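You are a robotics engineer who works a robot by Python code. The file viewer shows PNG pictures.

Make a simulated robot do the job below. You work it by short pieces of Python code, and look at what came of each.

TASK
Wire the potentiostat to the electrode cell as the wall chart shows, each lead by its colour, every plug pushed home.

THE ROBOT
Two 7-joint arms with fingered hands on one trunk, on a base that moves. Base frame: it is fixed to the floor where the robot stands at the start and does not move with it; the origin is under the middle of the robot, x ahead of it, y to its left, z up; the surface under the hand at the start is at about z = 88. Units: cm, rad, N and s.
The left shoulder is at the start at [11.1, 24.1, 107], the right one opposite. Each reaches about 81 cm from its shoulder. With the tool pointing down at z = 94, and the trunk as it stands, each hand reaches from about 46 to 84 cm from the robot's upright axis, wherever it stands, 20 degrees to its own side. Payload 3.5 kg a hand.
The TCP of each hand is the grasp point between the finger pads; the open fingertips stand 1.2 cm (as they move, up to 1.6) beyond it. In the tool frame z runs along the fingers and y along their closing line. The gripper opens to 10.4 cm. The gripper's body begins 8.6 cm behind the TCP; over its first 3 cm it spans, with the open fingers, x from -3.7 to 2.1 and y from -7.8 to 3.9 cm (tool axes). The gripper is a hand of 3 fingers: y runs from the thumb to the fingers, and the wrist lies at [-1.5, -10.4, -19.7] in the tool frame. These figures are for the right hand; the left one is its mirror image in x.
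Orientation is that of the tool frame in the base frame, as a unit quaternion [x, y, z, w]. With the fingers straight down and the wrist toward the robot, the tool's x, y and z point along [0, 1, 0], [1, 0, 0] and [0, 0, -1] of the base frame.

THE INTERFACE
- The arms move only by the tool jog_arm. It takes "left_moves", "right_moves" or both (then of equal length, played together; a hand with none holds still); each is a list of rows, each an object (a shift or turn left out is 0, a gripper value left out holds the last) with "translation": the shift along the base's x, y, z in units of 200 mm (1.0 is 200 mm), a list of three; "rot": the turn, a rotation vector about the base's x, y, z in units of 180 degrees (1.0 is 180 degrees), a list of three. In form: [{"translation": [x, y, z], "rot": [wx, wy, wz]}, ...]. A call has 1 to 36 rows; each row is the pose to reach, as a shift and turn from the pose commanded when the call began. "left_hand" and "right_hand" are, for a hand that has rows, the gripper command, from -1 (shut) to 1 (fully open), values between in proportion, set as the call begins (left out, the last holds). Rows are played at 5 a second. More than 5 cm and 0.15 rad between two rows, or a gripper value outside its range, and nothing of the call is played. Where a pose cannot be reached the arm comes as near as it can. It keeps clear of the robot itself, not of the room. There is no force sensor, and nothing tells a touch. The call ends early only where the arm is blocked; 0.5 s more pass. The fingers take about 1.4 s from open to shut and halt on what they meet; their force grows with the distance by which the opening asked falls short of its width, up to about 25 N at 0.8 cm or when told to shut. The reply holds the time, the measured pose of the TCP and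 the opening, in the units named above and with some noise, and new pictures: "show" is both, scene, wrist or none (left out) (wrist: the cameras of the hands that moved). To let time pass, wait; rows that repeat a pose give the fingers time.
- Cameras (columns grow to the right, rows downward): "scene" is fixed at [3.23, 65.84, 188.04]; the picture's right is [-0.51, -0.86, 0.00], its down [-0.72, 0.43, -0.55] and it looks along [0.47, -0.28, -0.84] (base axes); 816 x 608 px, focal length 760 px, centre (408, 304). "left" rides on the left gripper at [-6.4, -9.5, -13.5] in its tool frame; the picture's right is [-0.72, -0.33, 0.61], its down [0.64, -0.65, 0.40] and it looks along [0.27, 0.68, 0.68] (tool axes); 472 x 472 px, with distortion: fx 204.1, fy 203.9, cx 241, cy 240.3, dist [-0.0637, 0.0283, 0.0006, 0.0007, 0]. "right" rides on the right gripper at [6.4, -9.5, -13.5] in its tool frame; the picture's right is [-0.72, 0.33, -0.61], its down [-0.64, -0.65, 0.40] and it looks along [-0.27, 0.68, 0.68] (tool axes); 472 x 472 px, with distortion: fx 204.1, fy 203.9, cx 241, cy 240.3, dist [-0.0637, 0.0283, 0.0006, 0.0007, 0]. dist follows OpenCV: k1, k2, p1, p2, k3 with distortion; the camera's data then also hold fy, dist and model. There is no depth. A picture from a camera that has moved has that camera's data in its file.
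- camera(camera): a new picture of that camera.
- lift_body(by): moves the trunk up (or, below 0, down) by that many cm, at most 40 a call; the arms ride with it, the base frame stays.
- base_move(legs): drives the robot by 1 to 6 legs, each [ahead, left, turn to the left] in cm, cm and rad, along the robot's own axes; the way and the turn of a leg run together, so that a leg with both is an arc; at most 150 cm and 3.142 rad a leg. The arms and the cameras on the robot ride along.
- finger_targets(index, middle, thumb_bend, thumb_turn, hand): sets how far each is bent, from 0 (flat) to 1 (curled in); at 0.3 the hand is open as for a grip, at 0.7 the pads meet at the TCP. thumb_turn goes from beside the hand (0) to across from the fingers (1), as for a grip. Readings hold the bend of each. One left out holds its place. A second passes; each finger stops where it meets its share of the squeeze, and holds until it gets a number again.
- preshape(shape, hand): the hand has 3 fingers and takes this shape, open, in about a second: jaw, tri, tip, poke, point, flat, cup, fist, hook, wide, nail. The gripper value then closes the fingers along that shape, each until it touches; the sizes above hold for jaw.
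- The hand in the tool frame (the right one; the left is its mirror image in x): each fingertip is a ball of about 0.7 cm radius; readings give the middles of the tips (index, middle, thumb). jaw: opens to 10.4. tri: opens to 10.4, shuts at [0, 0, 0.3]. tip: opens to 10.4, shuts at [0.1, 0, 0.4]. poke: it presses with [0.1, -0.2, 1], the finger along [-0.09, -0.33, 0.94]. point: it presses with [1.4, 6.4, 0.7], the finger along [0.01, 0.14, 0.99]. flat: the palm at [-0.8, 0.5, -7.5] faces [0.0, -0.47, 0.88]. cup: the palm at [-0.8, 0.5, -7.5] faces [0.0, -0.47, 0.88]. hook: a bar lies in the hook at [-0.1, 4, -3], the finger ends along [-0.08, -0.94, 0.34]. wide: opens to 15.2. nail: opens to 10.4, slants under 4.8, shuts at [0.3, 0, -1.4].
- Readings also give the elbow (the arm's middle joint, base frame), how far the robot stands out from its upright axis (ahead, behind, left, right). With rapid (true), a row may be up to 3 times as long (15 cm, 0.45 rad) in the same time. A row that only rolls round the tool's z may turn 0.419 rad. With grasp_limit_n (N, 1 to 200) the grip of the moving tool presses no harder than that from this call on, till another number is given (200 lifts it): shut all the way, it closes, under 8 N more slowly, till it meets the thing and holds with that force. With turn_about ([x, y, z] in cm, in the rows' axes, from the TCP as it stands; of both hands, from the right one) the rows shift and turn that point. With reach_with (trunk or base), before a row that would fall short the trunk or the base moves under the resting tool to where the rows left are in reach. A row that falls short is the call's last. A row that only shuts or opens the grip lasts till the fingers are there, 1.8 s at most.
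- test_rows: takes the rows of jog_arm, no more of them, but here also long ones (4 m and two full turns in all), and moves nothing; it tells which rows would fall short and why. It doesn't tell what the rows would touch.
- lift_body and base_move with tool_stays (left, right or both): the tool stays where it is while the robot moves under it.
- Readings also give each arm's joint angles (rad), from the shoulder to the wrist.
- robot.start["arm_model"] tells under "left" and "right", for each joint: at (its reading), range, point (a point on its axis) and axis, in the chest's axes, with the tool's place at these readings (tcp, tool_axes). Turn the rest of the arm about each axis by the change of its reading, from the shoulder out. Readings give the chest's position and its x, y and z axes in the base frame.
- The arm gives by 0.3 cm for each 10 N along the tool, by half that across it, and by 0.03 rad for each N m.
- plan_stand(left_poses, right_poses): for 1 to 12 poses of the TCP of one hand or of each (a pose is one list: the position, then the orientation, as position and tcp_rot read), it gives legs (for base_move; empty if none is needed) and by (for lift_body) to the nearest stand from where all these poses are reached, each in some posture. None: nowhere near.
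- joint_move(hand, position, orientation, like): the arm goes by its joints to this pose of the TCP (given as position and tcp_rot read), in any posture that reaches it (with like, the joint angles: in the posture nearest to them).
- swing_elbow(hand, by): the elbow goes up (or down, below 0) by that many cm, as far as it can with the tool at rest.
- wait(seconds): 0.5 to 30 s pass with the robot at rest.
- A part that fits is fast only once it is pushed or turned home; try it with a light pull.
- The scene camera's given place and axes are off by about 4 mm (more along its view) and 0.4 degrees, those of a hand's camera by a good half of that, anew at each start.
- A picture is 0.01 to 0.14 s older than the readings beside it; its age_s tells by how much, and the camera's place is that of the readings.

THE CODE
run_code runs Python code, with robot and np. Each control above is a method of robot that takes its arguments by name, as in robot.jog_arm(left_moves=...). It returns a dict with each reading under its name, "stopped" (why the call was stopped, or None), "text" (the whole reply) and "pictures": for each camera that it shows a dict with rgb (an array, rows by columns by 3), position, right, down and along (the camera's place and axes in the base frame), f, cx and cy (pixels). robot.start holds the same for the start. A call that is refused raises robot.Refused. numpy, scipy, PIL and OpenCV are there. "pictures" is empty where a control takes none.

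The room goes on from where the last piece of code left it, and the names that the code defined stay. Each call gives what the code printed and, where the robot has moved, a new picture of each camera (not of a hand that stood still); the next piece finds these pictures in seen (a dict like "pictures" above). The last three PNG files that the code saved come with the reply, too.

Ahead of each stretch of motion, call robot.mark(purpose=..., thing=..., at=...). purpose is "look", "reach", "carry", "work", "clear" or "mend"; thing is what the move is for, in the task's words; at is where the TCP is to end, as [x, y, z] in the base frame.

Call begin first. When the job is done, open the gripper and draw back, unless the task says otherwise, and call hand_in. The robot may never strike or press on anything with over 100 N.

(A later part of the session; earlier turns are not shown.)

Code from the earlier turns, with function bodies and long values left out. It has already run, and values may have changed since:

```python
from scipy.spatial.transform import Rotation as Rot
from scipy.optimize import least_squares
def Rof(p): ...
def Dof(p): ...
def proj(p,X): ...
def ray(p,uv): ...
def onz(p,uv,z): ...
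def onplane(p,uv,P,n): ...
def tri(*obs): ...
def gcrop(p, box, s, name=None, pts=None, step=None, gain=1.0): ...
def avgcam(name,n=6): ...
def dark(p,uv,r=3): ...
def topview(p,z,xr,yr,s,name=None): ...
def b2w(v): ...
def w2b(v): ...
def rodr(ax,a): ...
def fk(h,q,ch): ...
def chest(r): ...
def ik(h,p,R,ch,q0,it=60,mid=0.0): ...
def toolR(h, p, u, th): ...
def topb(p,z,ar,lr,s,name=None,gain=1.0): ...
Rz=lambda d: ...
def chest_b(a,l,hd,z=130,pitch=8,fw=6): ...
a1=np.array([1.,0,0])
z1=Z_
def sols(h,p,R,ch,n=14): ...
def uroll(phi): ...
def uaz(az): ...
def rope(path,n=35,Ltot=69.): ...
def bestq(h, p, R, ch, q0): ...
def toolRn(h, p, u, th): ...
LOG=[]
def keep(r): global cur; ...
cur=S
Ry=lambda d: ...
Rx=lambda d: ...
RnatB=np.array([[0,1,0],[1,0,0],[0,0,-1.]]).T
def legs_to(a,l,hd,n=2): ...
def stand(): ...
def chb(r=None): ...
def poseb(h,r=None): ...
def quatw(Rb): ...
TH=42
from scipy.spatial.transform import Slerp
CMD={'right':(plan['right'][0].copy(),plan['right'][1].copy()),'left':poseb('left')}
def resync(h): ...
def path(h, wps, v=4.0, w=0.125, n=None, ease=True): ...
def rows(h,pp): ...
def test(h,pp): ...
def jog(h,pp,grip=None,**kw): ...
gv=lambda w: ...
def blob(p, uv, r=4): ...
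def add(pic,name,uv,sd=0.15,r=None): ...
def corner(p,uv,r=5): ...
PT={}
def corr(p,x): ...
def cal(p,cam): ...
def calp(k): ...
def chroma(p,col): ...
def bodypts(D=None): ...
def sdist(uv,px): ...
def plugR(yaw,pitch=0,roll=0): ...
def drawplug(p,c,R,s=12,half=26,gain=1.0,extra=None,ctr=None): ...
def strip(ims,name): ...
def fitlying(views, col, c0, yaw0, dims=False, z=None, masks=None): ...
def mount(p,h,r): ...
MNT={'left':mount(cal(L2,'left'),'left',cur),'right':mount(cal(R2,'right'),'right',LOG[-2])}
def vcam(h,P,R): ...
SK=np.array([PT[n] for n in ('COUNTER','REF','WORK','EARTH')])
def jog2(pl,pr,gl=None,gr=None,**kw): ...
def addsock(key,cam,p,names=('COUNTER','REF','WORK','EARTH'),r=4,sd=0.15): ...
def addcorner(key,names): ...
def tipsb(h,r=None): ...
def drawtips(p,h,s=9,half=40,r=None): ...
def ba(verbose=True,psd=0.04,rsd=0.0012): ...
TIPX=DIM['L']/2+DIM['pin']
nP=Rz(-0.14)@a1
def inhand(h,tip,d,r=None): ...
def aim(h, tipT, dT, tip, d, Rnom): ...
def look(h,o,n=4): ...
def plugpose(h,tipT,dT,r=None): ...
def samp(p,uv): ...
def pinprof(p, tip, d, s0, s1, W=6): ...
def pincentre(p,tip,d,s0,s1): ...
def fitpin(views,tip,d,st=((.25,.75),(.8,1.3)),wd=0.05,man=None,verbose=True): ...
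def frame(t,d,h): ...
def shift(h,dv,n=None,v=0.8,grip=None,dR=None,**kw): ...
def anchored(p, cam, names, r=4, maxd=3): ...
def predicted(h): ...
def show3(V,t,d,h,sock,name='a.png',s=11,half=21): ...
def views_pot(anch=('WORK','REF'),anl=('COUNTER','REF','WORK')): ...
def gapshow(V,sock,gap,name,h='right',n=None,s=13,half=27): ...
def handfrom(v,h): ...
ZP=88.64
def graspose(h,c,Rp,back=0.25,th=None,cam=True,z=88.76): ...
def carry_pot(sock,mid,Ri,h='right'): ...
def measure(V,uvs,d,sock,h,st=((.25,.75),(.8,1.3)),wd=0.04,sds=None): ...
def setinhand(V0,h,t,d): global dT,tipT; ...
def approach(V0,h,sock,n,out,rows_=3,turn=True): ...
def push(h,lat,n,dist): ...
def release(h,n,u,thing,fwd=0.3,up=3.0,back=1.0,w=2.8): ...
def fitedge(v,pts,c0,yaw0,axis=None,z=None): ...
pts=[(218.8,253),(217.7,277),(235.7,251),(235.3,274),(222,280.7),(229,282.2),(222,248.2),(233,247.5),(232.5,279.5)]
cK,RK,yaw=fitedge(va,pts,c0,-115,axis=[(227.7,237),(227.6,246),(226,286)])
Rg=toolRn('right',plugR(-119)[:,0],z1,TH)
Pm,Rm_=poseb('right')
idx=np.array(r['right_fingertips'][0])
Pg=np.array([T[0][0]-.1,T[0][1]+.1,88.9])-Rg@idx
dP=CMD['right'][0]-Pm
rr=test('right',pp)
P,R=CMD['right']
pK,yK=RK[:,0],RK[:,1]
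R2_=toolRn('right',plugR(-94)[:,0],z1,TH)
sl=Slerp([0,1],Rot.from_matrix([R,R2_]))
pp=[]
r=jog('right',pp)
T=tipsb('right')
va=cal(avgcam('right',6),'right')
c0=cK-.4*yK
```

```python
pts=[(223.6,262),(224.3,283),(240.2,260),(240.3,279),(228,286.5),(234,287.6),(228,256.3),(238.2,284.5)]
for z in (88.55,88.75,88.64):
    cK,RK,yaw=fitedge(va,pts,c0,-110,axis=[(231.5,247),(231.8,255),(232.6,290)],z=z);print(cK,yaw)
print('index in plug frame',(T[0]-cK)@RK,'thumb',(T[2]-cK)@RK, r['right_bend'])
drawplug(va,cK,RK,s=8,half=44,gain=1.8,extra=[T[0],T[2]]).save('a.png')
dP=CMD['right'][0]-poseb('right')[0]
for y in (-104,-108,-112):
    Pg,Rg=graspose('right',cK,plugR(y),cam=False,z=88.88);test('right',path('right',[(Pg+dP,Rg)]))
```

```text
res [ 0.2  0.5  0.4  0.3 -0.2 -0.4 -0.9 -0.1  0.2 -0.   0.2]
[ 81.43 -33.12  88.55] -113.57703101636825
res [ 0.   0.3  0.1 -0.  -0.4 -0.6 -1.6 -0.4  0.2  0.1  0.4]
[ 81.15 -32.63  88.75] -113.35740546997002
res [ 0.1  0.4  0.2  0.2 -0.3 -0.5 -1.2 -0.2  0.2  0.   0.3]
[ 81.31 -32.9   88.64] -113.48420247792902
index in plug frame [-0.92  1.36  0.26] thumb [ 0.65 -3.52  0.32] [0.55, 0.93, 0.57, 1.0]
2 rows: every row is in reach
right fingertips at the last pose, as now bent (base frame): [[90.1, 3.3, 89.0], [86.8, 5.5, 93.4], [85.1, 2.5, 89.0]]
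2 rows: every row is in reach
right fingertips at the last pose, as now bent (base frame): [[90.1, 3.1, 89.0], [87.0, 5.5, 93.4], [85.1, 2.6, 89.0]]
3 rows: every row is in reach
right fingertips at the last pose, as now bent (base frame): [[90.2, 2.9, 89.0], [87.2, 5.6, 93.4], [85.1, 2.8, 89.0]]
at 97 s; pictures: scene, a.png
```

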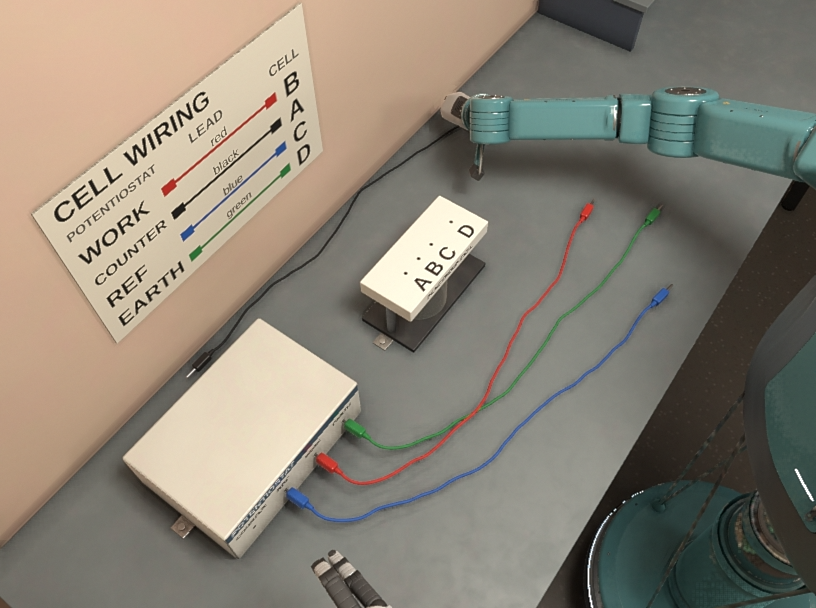

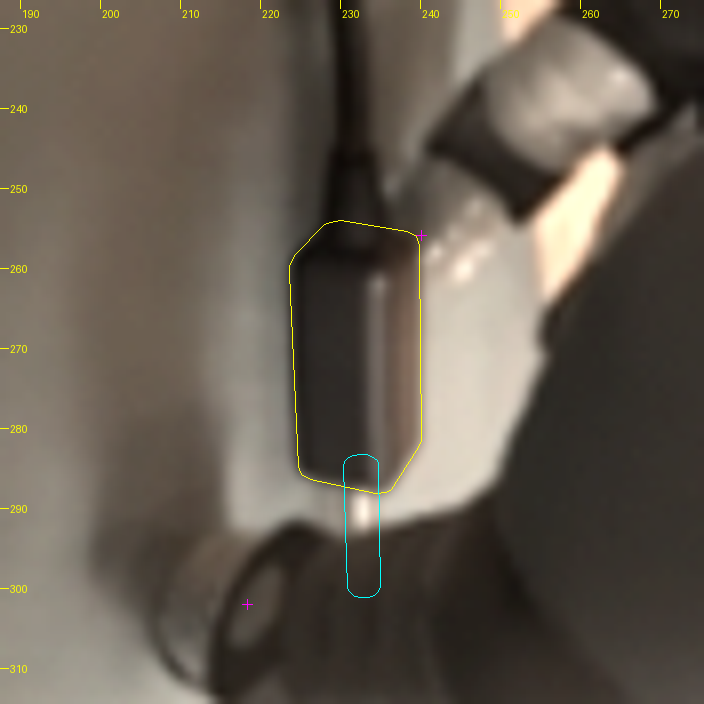

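```python
Pg,Rg=graspose('right',cK,plugR(-111),cam=False,z=88.88,back=0.2)
robot.mark(purpose='reach',thing='black lead, plug for the potentiostat',at=b2w(Pg).tolist())
r=jog('right',path('right',[(Pg+dP,Rg)],n=4));T=tipsb('right');print('index in plug frame',(T[0]-cK)@RK,'thumb',(T[2]-cK)@RK)
va=cal(avgcam('right',4),'right');i1=drawplug(va,cK,RK,s=8,half=44,gain=1.8,extra=[T[0],T[2]])
r=jog('right',[CMD['right']]*4,grip=-1);T=tipsb('right');print(r['right_fingertips'],'index in plug frame',(T[0]-cK)@RK,'thumb',(T[2]-cK)@RK)
va=cal(avgcam('right',4),'right');strip([i1,drawplug(va,cK,RK,s=8,half=44,gain=1.8,extra=[T[0],T[2]])],'a.png')
```

```text
right t 98.5 at [ 81.41 -32.46  89.09] err [ 0.12  0.15 -0.38] rot err deg [-0.   -0.14  0.08] grip 3.34 q [1.183, 0.616, -0.627, 0.243, -0.113, -1.178, 0.611] elbow [ 49.18 -19.52 113.47]
index in plug frame [-0.23  2.46  0.2 ] thumb [-0.14 -2.66  0.25]
right t 101.2 at [ 81.41 -32.51  89.1 ] err [ 0.12  0.1  -0.37] rot err deg [-0.   -0.14  0.08] grip 0.58 q [1.182, 0.618, -0.627, 0.244, -0.113, -1.178, 0.609] elbow [ 49.56 -19.82 113.43]
[[0.06, 0.92, 0.43], [-0.92, -0.19, -5.93], [-0.01, -1.21, 0.26]] index in plug frame [-0.2   0.87  0.1 ] thumb [-0.16 -1.26  0.27]
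at 101 s; pictures: scene, right, a.png
```

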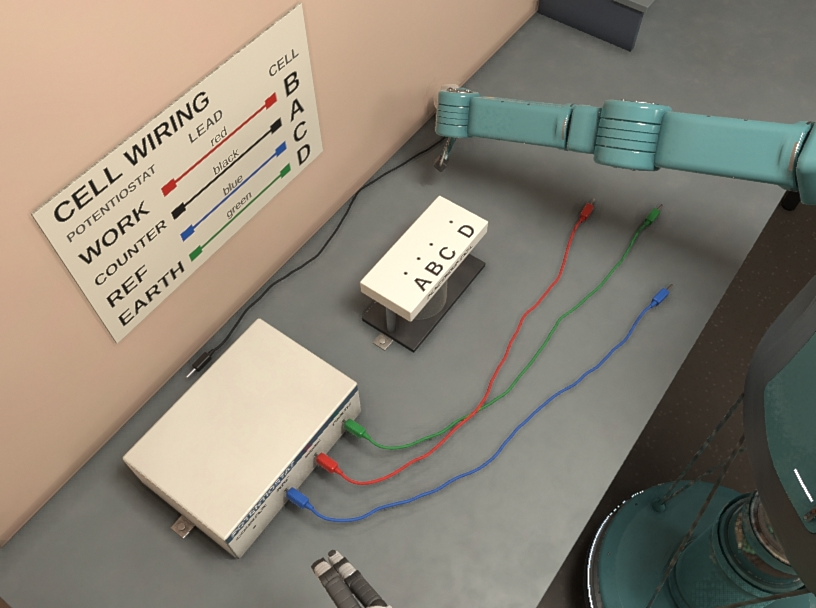

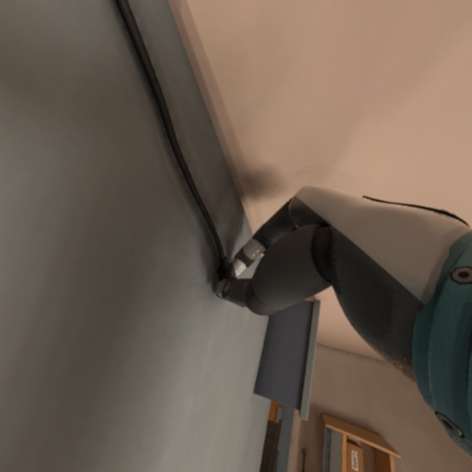

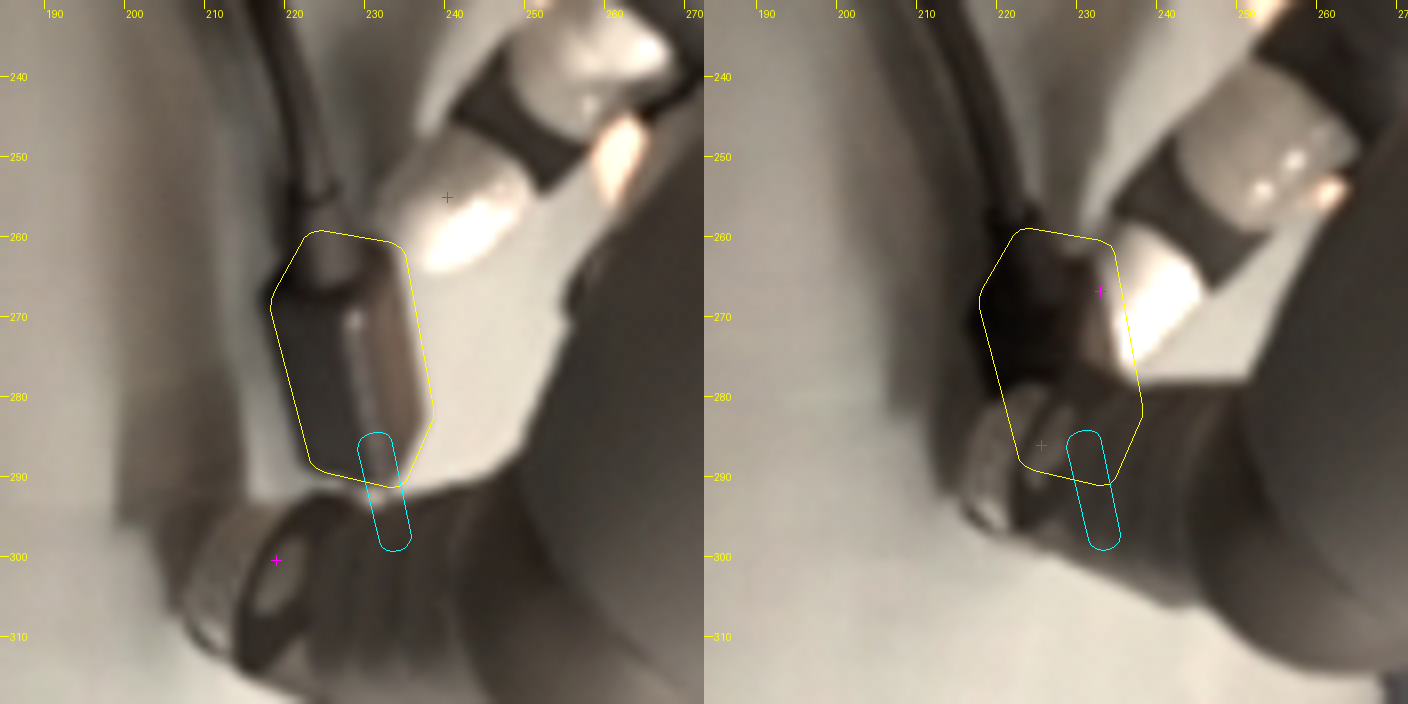

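```python
tipT,dT=inhand('right',cK+TIPX*RK[:,0]-.15*RK[:,1],plugR(-111)[:,0]);print(tipT,dT)
Rn=lambda y:toolRn('right',plugR(y)[:,0],z1,TH)
P,R=CMD['right']
pp=path('right',[(P+[-1.2,0,2.2],Rn(-107),1.2),(np.array([66,-30,98.]),Rn(-80)),(np.array([50,-16,101.]),Rn(-35)),(np.array([47,8,101.]),Rn(15))],v=3.3);rr=test('right',pp)
if 'every row' in rr['text']:
    robot.mark(purpose='carry',thing='black lead, drawn out from behind the cell to COUNTER',at=b2w(PT['COUNTER']-4*nP).tolist())
    r=jog('right',pp);print(r['right_fingertips'])
```

```text
[-2.38 -0.25  2.76] [-0.74 -0.    0.67]
24 rows: right hand would fall short: row 12, 13, 14, 15, 16, 17, 18, 19, 20, 21, 22, 23, 24 (row 12: joint 4 at its end (1 is at the shoulder); short by 2.5 cm and 0.087 rad; another posture of the arm reaches the last pose; with reach_with the robot looks for a place from which the rows are in reach)
right fingertips at the last pose, as now bent (base frame): [[39.5, 27.2, 100.4], [37.5, 24.2, 105.8], [40.8, 25.6, 100.6]]
at 101 s; pictures: scene
```

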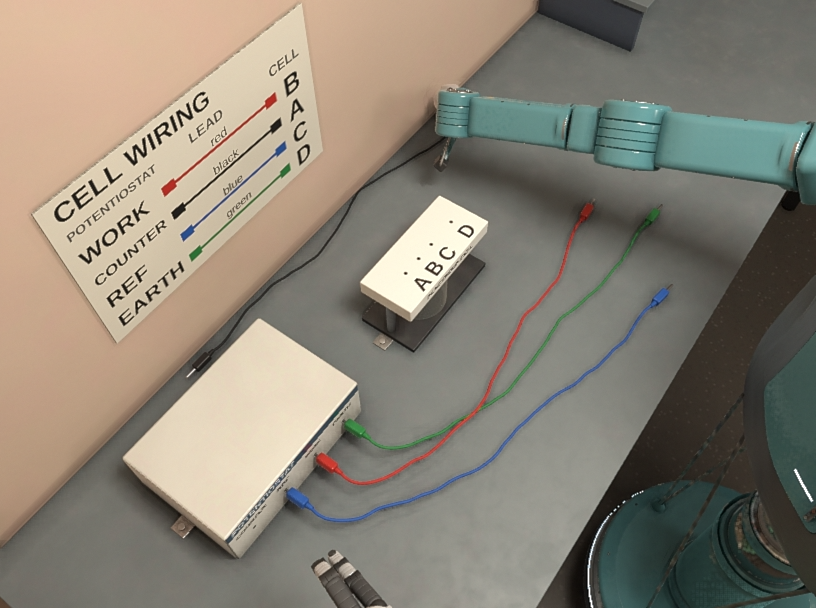

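```python
pp=path('right',[(P+[-1.2,0,2.2],Rn(-107),1.2),(np.array([66,-30,98.]),Rn(-92)),(np.array([52,-16,101.]),Rn(-85))],v=3.3);rr=test('right',pp)
if 'every row' in rr['text']:
    robot.mark(purpose='carry',thing='black lead, drawn out from behind the cell to COUNTER',at=b2w(PT['COUNTER']-4*nP).tolist())
    r=jog('right',pp);print(r['right_fingertips'])
```

```text
15 rows: every row is in reach
right fingertips at the last pose, as now bent (base frame): [[55.0, 6.7, 100.4], [52.4, 9.2, 105.8], [53.2, 5.7, 100.6]]
right t 105.5 at [ 52.23 -15.83 100.71] err [ 0.23  0.17 -0.29] rot err deg [ 0.   -0.14 -0.12] grip 0.58 q [1.998, 0.951, -2.239, 2.381, 1.002, -2.014, 1.698] elbow [ 50.12 -28.49 127.75]
[[0.06, 0.92, 0.43], [-0.92, -0.19, -5.93], [0.13, -1.16, 0.23]]
at 106 s; pictures: scene, right
```

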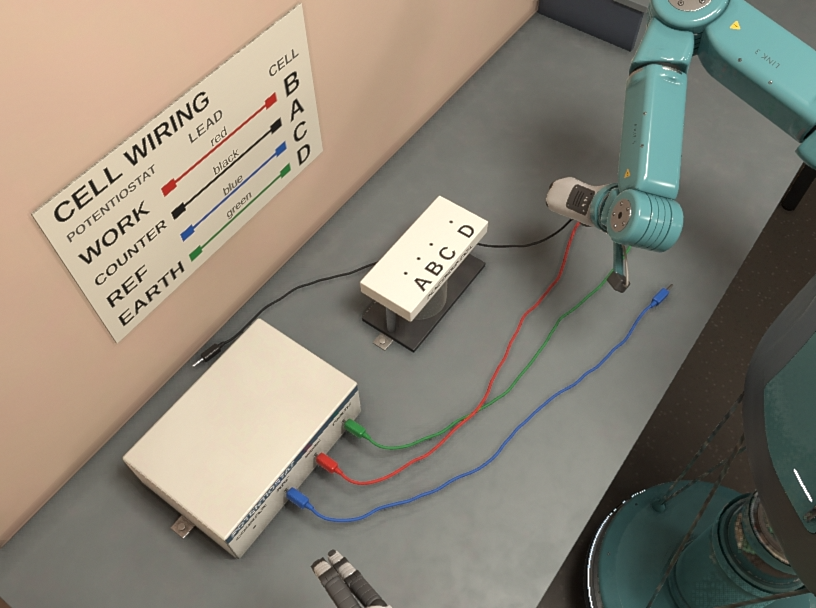

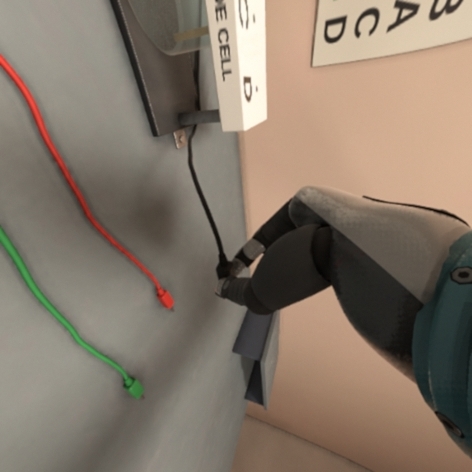

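```python
pp=path('right',[(np.array([56,-34,102.]),Rn(-92)),(np.array([50,-55,105.]),Rn(-108)),(np.array([34,-66,108.]),Rn(-128))],v=2.8);rr=test('right',pp)
if 'every row' in rr['text']:
    r=jog('right',pp);print(r['right_fingertips'])
    s_=avgcam('scene',3);gcrop(s_,(380,130,680,330),4,'a.png',gain=1.3)
```

```text
25 rows: right hand would fall short: row 21, 22, 23, 24, 25 (row 21: joint 2 at its end (1 is at the shoulder); short by 1.9 cm and 0.035 rad; another posture of the arm reaches the last pose; with reach_with the robot looks for a place from which the rows are in reach)
right fingertips at the last pose, as now bent (base frame): [[58.6, -47.0, 107.4], [58.4, -43.3, 112.8], [56.7, -46.3, 107.6]]
at 107 s; pictures: scene
```

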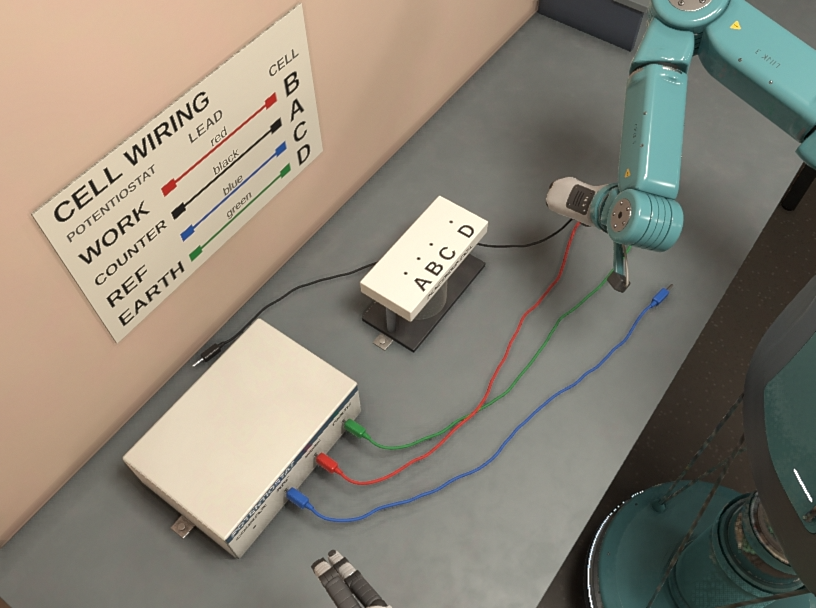

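```python
cands=[[(np.array([58,-34,102.]),Rn(-92)),(np.array([55,-58,104.]),Rn(-105)),(np.array([40,-74,106.]),Rn(-122))],
       [(np.array([58,-34,102.]),Rn(-92)),(np.array([55,-55,102.]),Rn(-110)),(np.array([40,-68,102.]),Rn(-140))],
       [(np.array([58,-34,102.]),Rn(-92)),(np.array([54,-54,103.]),Rn(-105)),(np.array([42,-67,105.]),Rn(-120))]]
for c_ in cands: test('right',path('right',c_,v=2.8))
```

```text
27 rows: every row is in reach
right fingertips at the last pose, as now bent (base frame): [[67.4, -51.8, 105.4], [66.8, -48.2, 110.8], [65.4, -51.4, 105.6]]
25 rows: every row is in reach
right fingertips at the last pose, as now bent (base frame): [[64.8, -46.5, 101.4], [65.4, -42.9, 106.8], [63.1, -45.5, 101.6]]
24 rows: every row is in reach
right fingertips at the last pose, as now bent (base frame): [[66.4, -44.5, 104.4], [65.7, -41.0, 109.8], [64.4, -44.2, 104.6]]
at 107 s; pictures: scene
```

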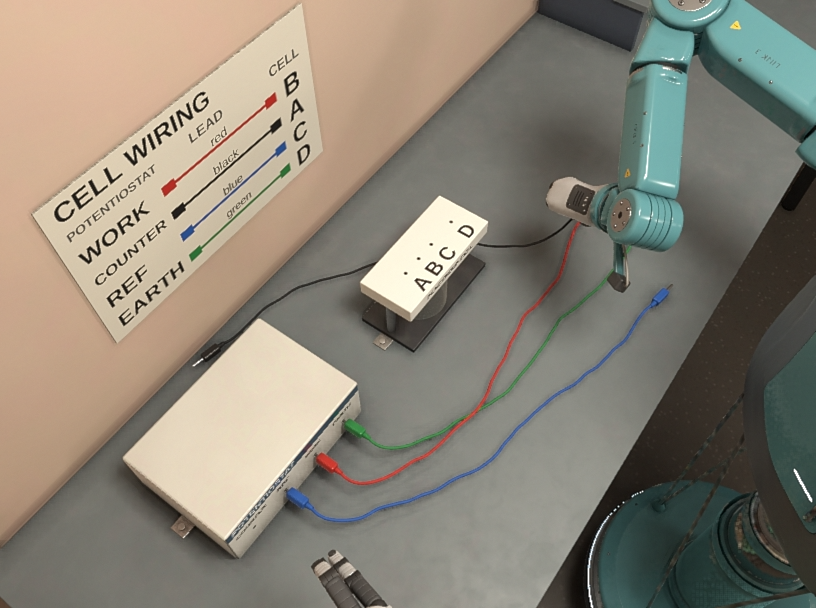

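```python
r=jog('right',path('right',cands[0],v=2.8));print(r['right_fingertips'])
s_=avgcam('scene',3);gcrop(s_,(400,80,740,330),4,'a.png',gain=1.3)
```

```text
right t 112.7 at [ 40.25 -73.86 105.75] err [ 0.25  0.14 -0.25] rot err deg [-0.05  0.21 -0.15] grip 0.59 q [1.068, 2.559, -1.787, 1.794, 0.771, -0.771, 0.862] elbow [ 16.42 -48.25 136.54]
[[0.25, 0.92, 0.32], [-0.92, -0.19, -5.93], [-0.05, -1.09, 0.23]]
at 113 s; pictures: scene, right, a.png
```

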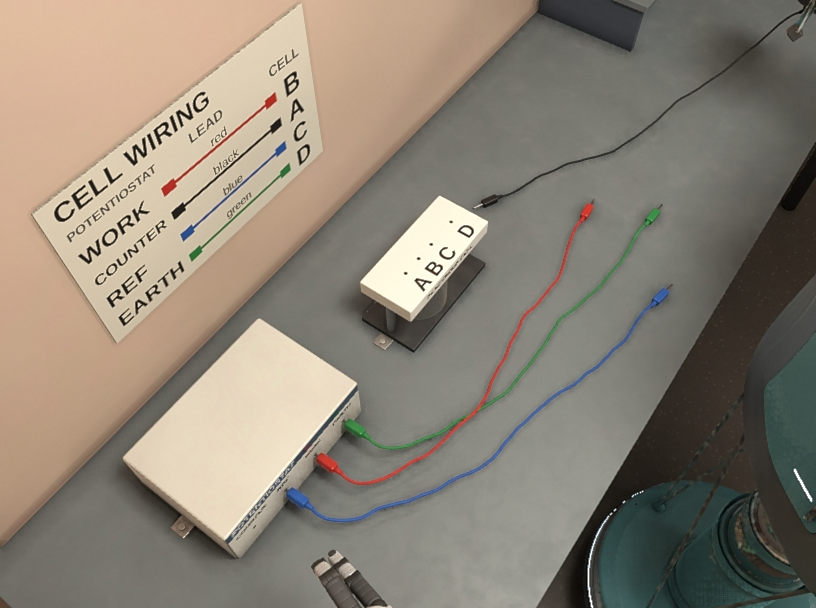

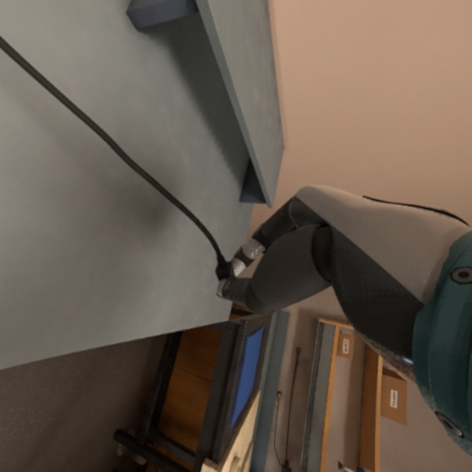

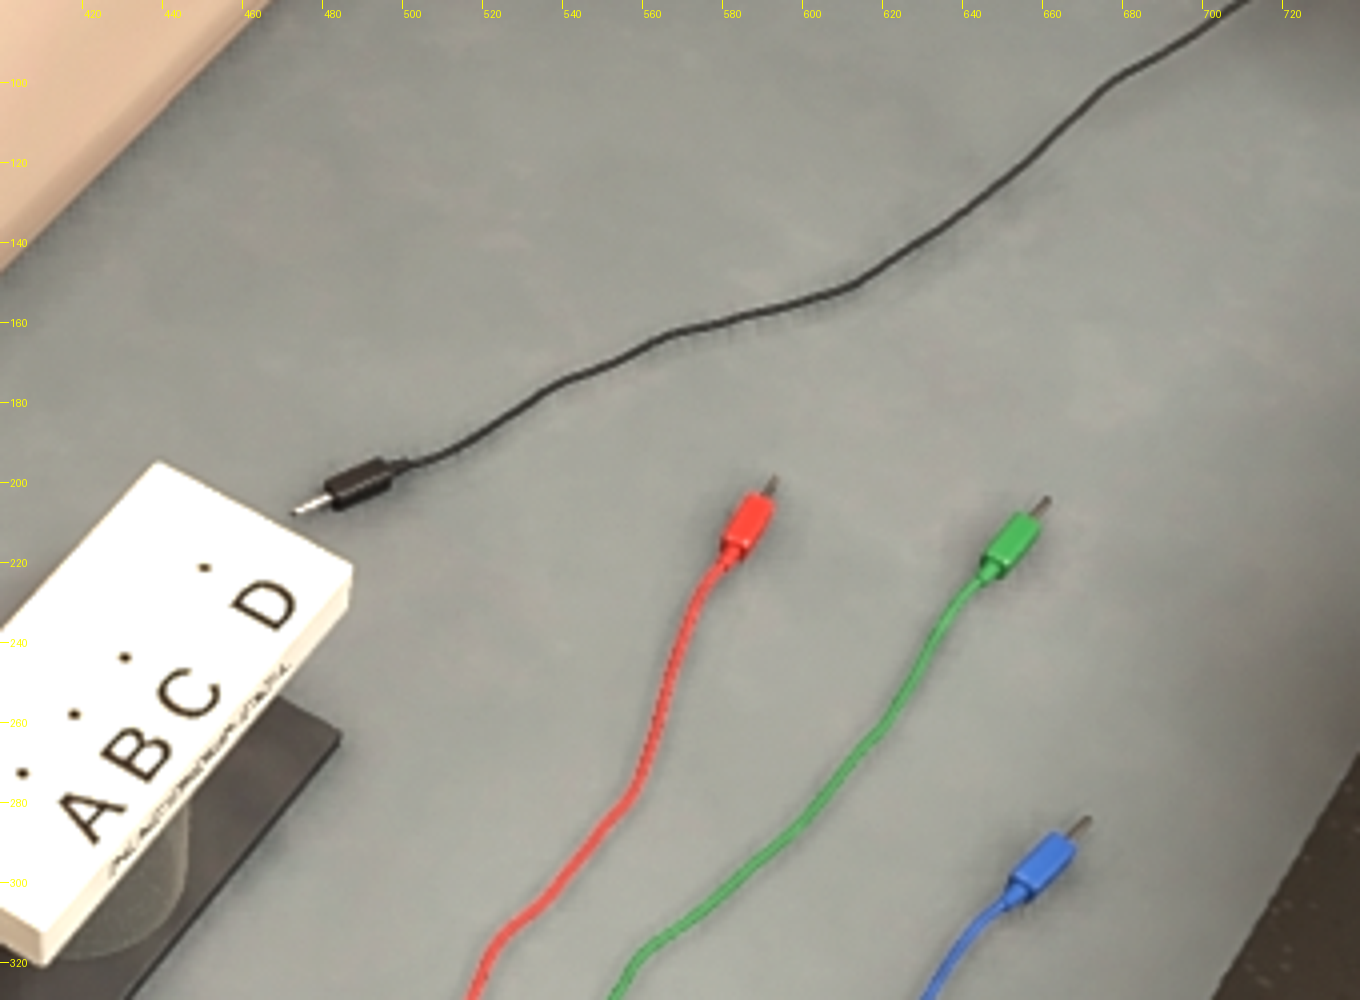

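```python
vs=cal(s_,'scene');print('free plug',w2b(onz(vs,(489,200.5),ZP)),w2b(onz(vs,(473,207.5),ZP)))
def Rp(y,pit): return toolRn('right',plugR(y,-pit)[:,0],plugR(y,-pit)[:,2],TH)
def ride(P,s0,s1):
    return np.r_[s1[:2],0]+Rz(s1[2]-s0[2])@(np.array(P)-np.r_[s0[:2],0])
st0=np.r_[stand()[0],stand()[1]]
for P1,R1_ in [((50,-48,132),Rp(-90,25)),((50,-48,132),Rp(-45,25)),((48,-52,130),Rp(-70,35)),((50,-48,132),Rp(-120,20)),((52,-50,134),Rp(-20,20))]:
    print(P1,'->',ride(P1,st0,np.array([1,42,3.])));test('right',path('right',[(np.array(P1,float),R1_)]))
```

```text
free plug [ 68.74 -17.79  88.64] [ 70.12 -14.91  88.64]
(50, -48, 132) -> [ 16.85 -20.39 132.  ]
11 rows: right hand would fall short: row 4, 5, 6, 7, 8, 9, 10, 11 (row 4: joint 2, 7 at its end (1 is at the shoulder); short by 4.0 cm and 0.07 rad; another posture of the arm reaches the last pose; with reach_with the robot looks for a place from which the rows are in reach)
right fingertips at the last pose, as now bent (base frame): [[66.1, -23.5, 131.4], [63.0, -19.1, 134.9], [64.3, -24.2, 131.7]]
(50, -48, 132) -> [ 16.85 -20.39 132.  ]
13 rows: right hand would fall short: row 5, 6, 7, 8, 9, 10, 11, 12, 13 (row 5: joint 2, 7 at its end (1 is at the shoulder); short by 3.4 cm and 0.122 rad; another posture of the arm reaches the last pose; with reach_with the robot looks for a place from which the rows are in reach)
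right fingertips at the last pose, as now bent (base frame): [[65.8, -22.9, 131.4], [60.4, -22.0, 134.9], [65.0, -24.7, 131.7]]
(48, -52, 130) -> [ 12.95 -22.58 130.  ]
10 rows: right hand would fall short: row 4, 5, 6, 7, 8, 9, 10 (row 4: joint 2, 7 at its end (1 is at the shoulder); short by 2.2 cm and 0.07 rad; another posture of the arm reaches the last pose; with reach_with the robot looks for a place from which the rows are in reach)
right fingertips at the last pose, as now bent (base frame): [[65.9, -27.7, 129.5], [61.0, -24.2, 132.0], [64.3, -29.0, 129.7]]
(50, -48, 132) -> [ 16.85 -20.39 132.  ]
11 rows: right hand would fall short: row 3, 4, 5, 6, 7, 8, 9, 10, 11 (row 3: joint 2 at its end (1 is at the shoulder); short by 1.8 cm and 0.017 rad; another posture of the arm reaches the last pose; with reach_with the robot looks for a place from which the rows are in reach)
right fingertips at the last pose, as now bent (base frame): [[66.1, -24.0, 131.4], [65.5, -18.8, 135.4], [64.1, -23.7, 131.7]]
(52, -50, 134) -> [ 17.39 -23.17 134.  ]
17 rows: right hand would fall short: row 6, 7, 8, 9, 10, 11, 12, 13, 14, 15, 16, 17 (row 6: joint 2, 7 at its end (1 is at the shoulder); short by 2.0 cm and 0.087 rad; another posture of the arm reaches the last pose; with reach_with the robot looks for a place from which the rows are in reach)
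right fingertips at the last pose, as now bent (base frame): [[68.0, -23.7, 133.4], [63.1, -25.2, 137.4], [68.1, -25.7, 133.7]]
at 113 s; pictures: scene
```

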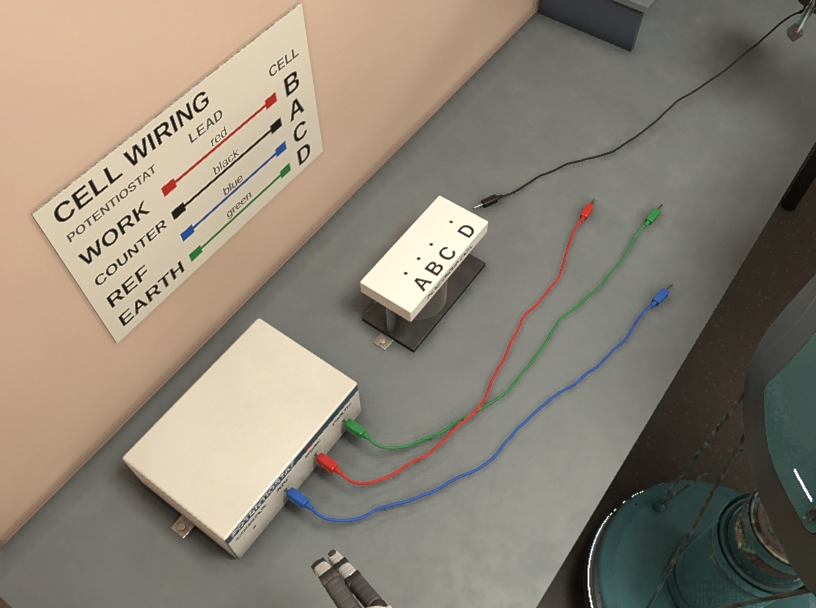

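```python
qs=np.array(cur['right_joint angles']);P1=np.array([50,-48,132.])
for R1_,nm in [(Rp(-90,25),'-90'),(Rp(-60,25),'-60'),(Rp(-45,15),'-45'),(Rp(-120,20),'-120')]:
    so=sols('right',P1,R1_,chb(),n=12);so=sorted(so,key=lambda o:np.abs(o[0]-qs).sum())
    for q,m,el in so[:2]:
        print(nm,q,round(m,2),el,[fk('right',qs+(q-qs)*s,chb())[0].round().tolist() for s in (.25,.5,.75)])
```

```text
-90 [ 1.19  2.4  -0.6   2.36  0.99 -1.76  0.16] 0.15 [ 19.61 -49.18 135.21] [[48.0, -67.0, 111.0], [53.0, -60.0, 118.0], [53.0, -53.0, 125.0]]
-90 [ 1.07  2.55 -0.61  2.36 -2.08  1.6  -2.89] 0.02 [ 17.09 -47.   139.01] [[62.0, -60.0, 119.0], [63.0, -36.0, 123.0], [54.0, -35.0, 118.0]]
-60 [ 1.93  2.35 -0.76  2.38  1.16 -1.58 -0.56] 0.13 [ 18.9  -51.44 120.42] [[50.0, -65.0, 108.0], [55.0, -57.0, 115.0], [55.0, -51.0, 124.0]]
-60 [ 1.99  2.3  -0.78  2.38 -2.01  1.65  2.55] 0.13 [ 20.5  -51.38 119.45] [[64.0, -54.0, 115.0], [62.0, -33.0, 123.0], [57.0, -34.0, 124.0]]
-45 [ 1.97  2.33 -0.7   2.15  1.51 -1.57 -0.81] 0.23 [ 19.23 -51.4  119.87] [[50.0, -66.0, 108.0], [55.0, -58.0, 115.0], [55.0, -52.0, 124.0]]
-45 [ 1.95  2.34 -0.69  2.15 -1.62  1.55  2.33] 0.22 [ 18.86 -51.4  120.07] [[63.0, -57.0, 117.0], [63.0, -38.0, 127.0], [57.0, -36.0, 129.0]]
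-120 [ 0.61  2.5  -0.49  2.05  1.27 -1.87  0.62] 0.06 [ 25.01 -42.   145.07] [[46.0, -70.0, 114.0], [50.0, -64.0, 122.0], [51.0, -56.0, 127.0]]
-120 [1.61 0.12 0.79 2.05 1.46 1.13 1.68] 0.47 [ 47.91  -7.97 123.41] [[75.0, -26.0, 118.0], [53.0, -4.0, 157.0], [34.0, -36.0, 163.0]]
at 113 s; pictures: none, as the robot has not moved
```

```python
R1_=Rp(-45,15);q,e,_=ik('right',P1,R1_,chb(),[1.97,2.33,-0.7,2.15,1.51,-1.57,-0.81])
r=keep(robot.joint_move(hand='right',position=b2w(P1).tolist(),orientation=quatw(R1_),like=q.tolist()));print(poseb('right')[0],r['right_joint angles'],r['right_fingertips'])
i1=gcrop(avgcam('scene',2),(400,0,816,330),2.2,gain=1.3)
st1=np.array([1,42,3.]);print('left hand goes to',ride(poseb('left')[0],st0,st1))
r=keep(robot.base_move(legs=legs_to(*st1,n=2)));resync('left');resync('right');print(stand(),CMD['right'][0],CMD['left'][0],r['right_fingertips'])
s_=avgcam('scene',3);i1.save('a.png');gcrop(s_,(400,130,816,460),3,'b.png',gain=1.3)
```

```text
Traceback (most recent call last):
  File "code70", line 3, in <module>
    r=keep(robot.joint_move(hand='right',position=b2w(P1).tolist(),orientation=quatw(R1_),like=q.tolist()));print(poseb('right')[0],r['right_joint angles'],r['right_fingertips'])
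           ~~~~~~~~~~~~~~~~^^^^^^^^^^^^^^^^^^^^^^^^^^^^^^^^^^^^^^^^^^^^^^^^^^^^^^^^^^^^^^^^^^^^^^^^^^^^^^^
Refused: it found no way there; nothing moved
at 113 s; pictures: scene
```

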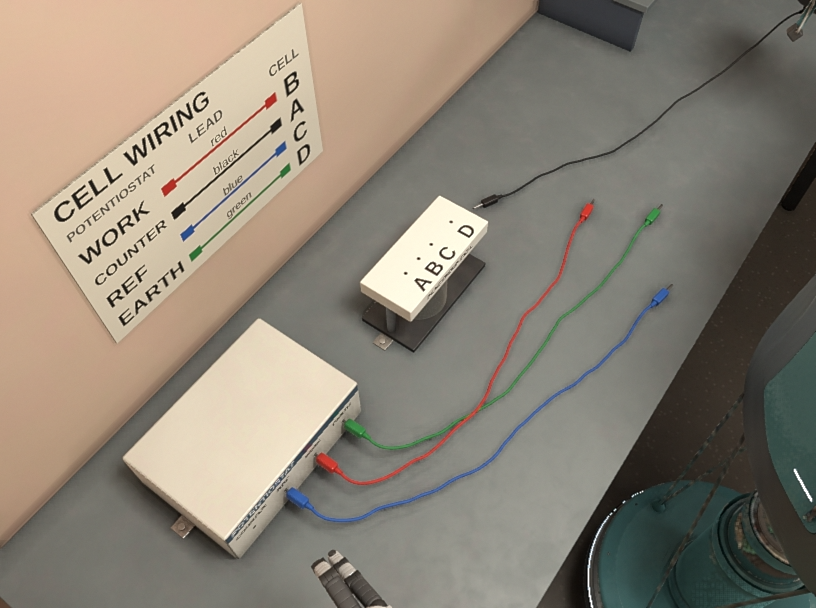

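```python
def segd(p,a,b): t=np.clip((p-a)@(b-a)/((b-a)@(b-a)),0,1);return np.linalg.norm(p-a-t*(b-a))
def camclear(h,q,ch):
    t,R,P,Ax=fk(h,q,ch);c=t+R@MNT[h][0];return min(segd(c,P[3],P[5]),segd(c,P[1],P[3])),min(segd(t,P[1],P[3]),segd(t,P[3],P[5]))
print('refused',camclear('right',q,chb()),'now',camclear('right',qs,chb()))
print('seen so far',np.array([camclear('right',x['right_joint angles'],chb())[0] for x in LOG]).min())
for P1,y,pit in [((48,-54,130),-100,35),((48,-54,130),-120,45),((48,-56,128),-90,15),((48,-56,128),-110,25),((48,-58,128),-70,15),((50,-60,130),-100,30),((50,-60,130),-120,30)]:
    so=[o for o in sols('right',P1,Rp(y,pit),chb(),n=8) if o[0][5]<0.2];so=sorted(so,key=lambda o:np.abs(o[0]-qs).sum())
    for q,m,el in so[:1]: print(P1,y,pit,q,round(m,2),el,np.round(camclear('right',q,chb()),1))
```

```text
refused (np.float64(6.197876749585009), np.float64(22.136420061648042)) now (np.float64(9.940740587391028), np.float64(22.371957101609933))
seen so far 9.940109530981212
(48, -54, 130) -100 35 [ 1.28  2.43 -0.9   2.39  0.67 -1.8   0.14] 0.13 [ 18.34 -49.85 133.3 ] [ 9.4 21.3]
(48, -54, 130) -120 45 [ 0.55  2.52 -0.82  2.21  0.91 -1.87  0.61] 0.05 [ 25.83 -41.65 145.22] [ 9.9 21.1]
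(48, -56, 128) -90 15 [ 1.86  0.42  0.92  2.25 -1.02 -1.5  -2.38] 0.27 [ 50.01 -17.32 129.96] [ 9.5 22.4]
(48, -56, 128) -110 25 [ 1.12  2.45 -0.88  2.23  0.85 -1.77  0.35] 0.11 [ 19.23 -48.59 136.48] [ 9.8 21.6]
(48, -58, 128) -70 15 [-0.72  0.91  2.19  2.15  0.92 -1.88 -0.89] 0.13 [ 25.1  -49.57 113.23] [ 4.1 20.7]
(50, -60, 130) -100 30 [ 1.53  2.36 -1.    2.16  0.59 -1.69 -0.11] 0.2 [ 19.13 -51.28 127.71] [ 8.9 21.9]
(50, -60, 130) -120 30 [ 0.85  2.42 -0.87  1.96  0.86 -1.73  0.39] 0.14 [ 23.24 -46.38 140.19] [ 9.9 21.8]
at 113 s; pictures: none, as the robot has not moved
```

```python
P1=np.array([48,-54,130.]);R1_=Rp(-100,33);q,e,_=ik('right',P1,R1_,chb(),[1.28,2.43,-0.9,2.39,0.67,-1.8,0.14]);print(q,e,[fk('right',qs+(q-qs)*s,chb())[0].round().tolist() for s in (.25,.5,.75)])
r=keep(robot.joint_move(hand='right',position=b2w(P1).tolist(),orientation=quatw(R1_),like=q.tolist()));print(poseb('right')[0],r['right_joint angles'],r['right_fingertips'])
i1=gcrop(avgcam('scene',2),(400,0,816,330),2.2,gain=1.3)
st1=np.array([1,42,5.]);print('left hand goes to',ride(poseb('left')[0],st0,st1))
r=keep(robot.base_move(legs=legs_to(*st1,n=2)));resync('left');resync('right');print(stand(),CMD['right'][0],CMD['left'][0],r['right_fingertips'])
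s_=avgcam('scene',3);i1.save('a.png');gcrop(s_,(400,130,816,460),3,'b.png',gain=1.3)
```

```text
[ 1.29  2.43 -0.88  2.37  0.71 -1.8   0.13] 0.00011067172311062665 [[46.0, -69.0, 110.0], [50.0, -63.0, 116.0], [50.0, -58.0, 123.0]]
[ 48.02 -53.93 129.97] [1.267, 2.449, -0.876, 2.367, 0.721, -1.778, 0.147] [[-0.01, 0.88, 0.36], [-0.92, -0.19, -5.93], [0.47, -1.2, 0.34]]
left hand goes to [ 65.38  66.47 106.99]
(array([ 1.59, 40.96]), np.float64(4.611410858975748)) [ 14.69 -24.64 130.03] [ 66.35  65.3  106.93] [[0.21, 0.86, 0.39], [-0.92, -0.19, -5.93], [0.06, -1.09, 0.19]]
at 119 s; pictures: scene, right, left, a.png, b.png
```

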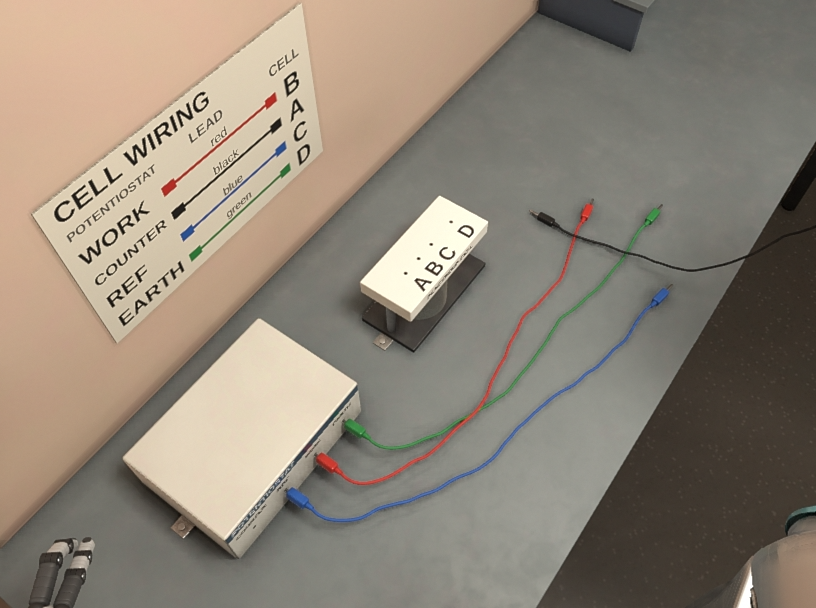

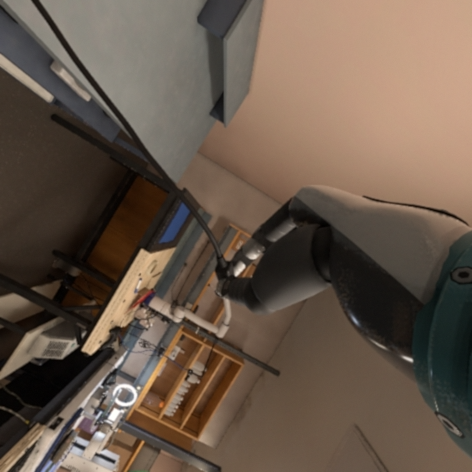

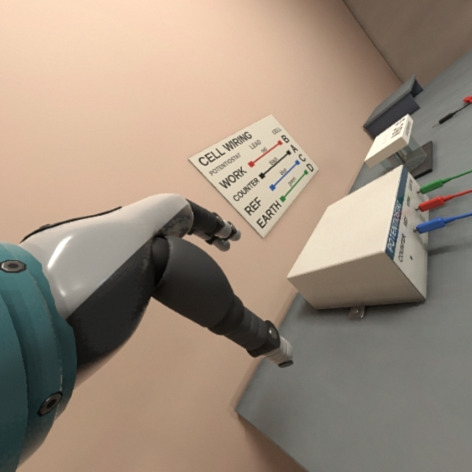

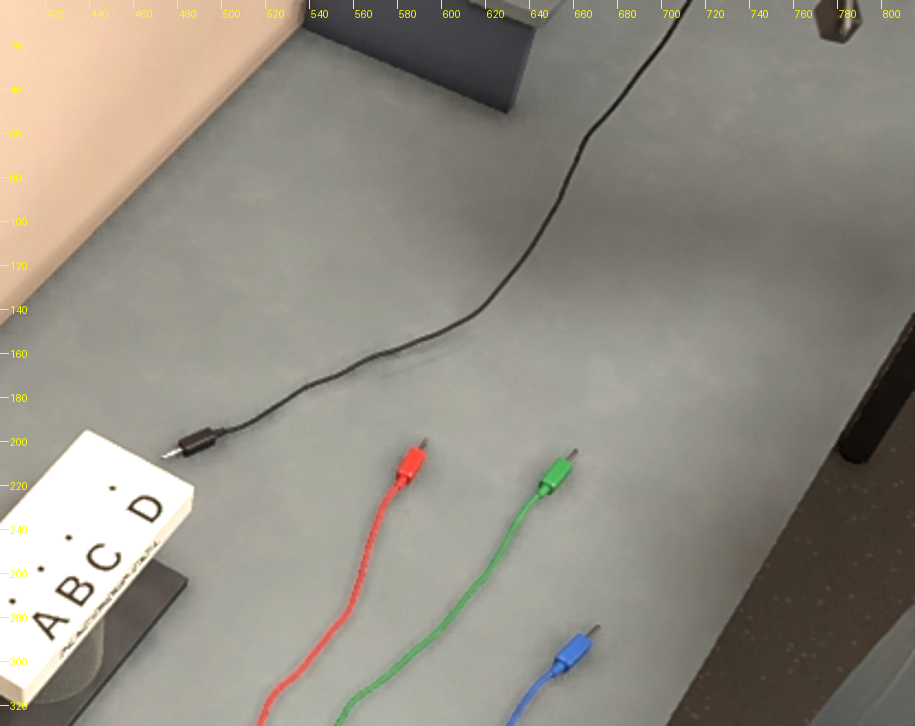

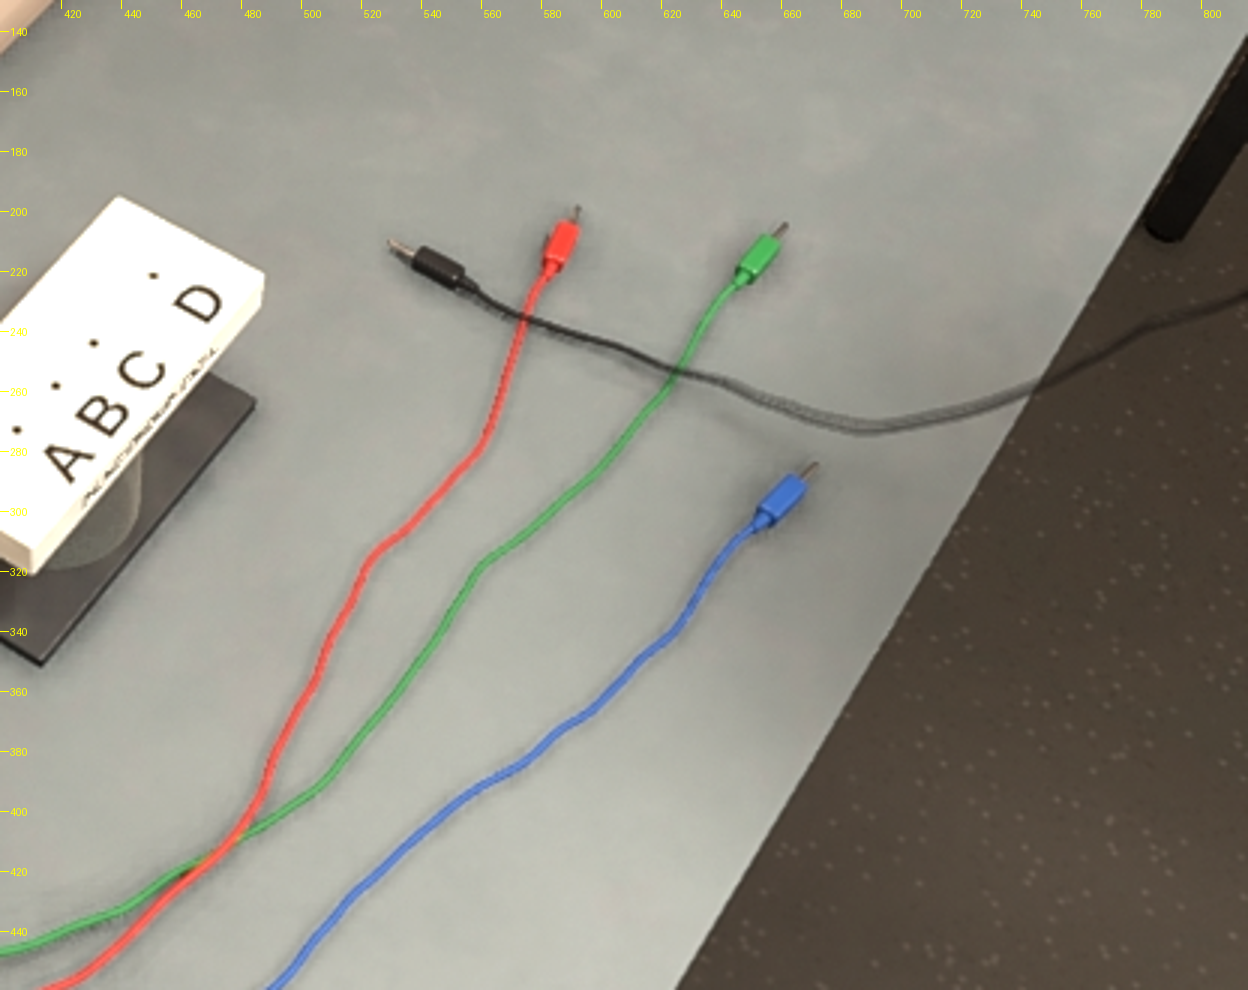

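```python
vs=cal(s_,'scene');print('free plug',w2b(onz(vs,(545.5,219),ZP)))
Ri=toolRn('right',a1,uroll(-8),TH)
P1,R1_=aim('right',tipT,dT,PT['COUNTER']-2.4*nP,nP,Ri)
wps=[(np.array([38,-14,130.]),Rp(-92,28)),(np.array([53,10,127.]),Rp(-50,15)),(np.array([53,33,110.]),Rp(-15,5)),(P1+[-1.8,-1.5,2.5],R1_),(P1,R1_,1.3)]
pp=path('right',wps,v=4.2);test('right',pp)
Rl=Rz(-52)@Ry(-38)@RnatB;Pl=np.array([52,65,103.5])-Rl@MNT['left'][0];print(Pl,Pl+Rl@[0,5.9,.4],Pl+Rl@[0,-5.9,.2],proj(vcam('left',Pl,Rl),b2w(np.vstack([SK[:1],SK[:1]-[5,0,0]]))))
test('left',path('left',[(Pl,Rl)]))
```

```text
free plug [ 58.84 -19.84  88.64]
32 rows: every row is in reach
right fingertips at the last pose, as now bent (base frame): [[32.5, 67.5, 91.9], [29.4, 65.8, 97.3], [32.9, 65.5, 92.0]]
[66.72 56.76 98.67] [ 69.73  52.9  101.98] [63.93 60.32 94.88] [[360.33 255.27]
 [418.04 237.82]]
3 rows: every row is in reach
left fingertips at the last pose, as now bent (base frame): [[42.2, 76.0, 102.1], [43.1, 77.4, 102.0], [34.3, 81.0, 95.0]]
at 120 s; pictures: scene
```

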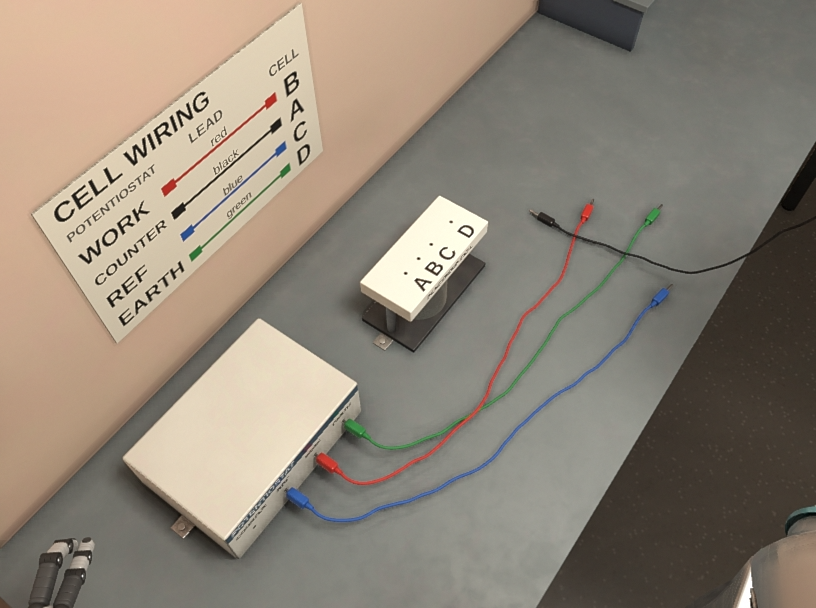

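```python
Pl=Pl+[0,1.2,.5];pl=path('left',[(Pl,Rl)],n=12);pl=[CMD['left']]*(len(pp)-14)+pl+[pl[-1]]*2
r=jog2(pl,pp);print(r['right_fingertips'])
V=[cal(avgcam('right',4),'right'),anchored(avgcam('left',6),'left',['COUNTER'],r=4,maxd=5),cal(avgcam('scene',6),'scene')]
t,d=predicted('right');print(PT['COUNTER']-t);show3(V,t,d,'right','COUNTER',half=30,s=8)
```

```text
left at [66.78 57.97 99.29] err [0.06 0.02 0.12] [ 0.04 -0.07  0.14] grip 10.37 q [1.627, 0.564, -2.068, 1.073, 0.541, 0.529, 1.066]
right at [56.79 47.75 92.33] err [ 0.04 -0.22 -0.03] [-0.01  0.1  -0.1 ] grip 0.53 q [1.0, 0.267, -1.168, 1.635, 0.511, -1.031, -0.546]
[[0.17, 0.79, 0.41], [-0.92, -0.19, -5.93], [0.18, -1.17, 0.37]]
left anchor [('COUNTER', [-0.8, 0.7])] res 0.3
[2.37 0.22 0.04]
at 129 s; pictures: scene, right, left, a.png
```

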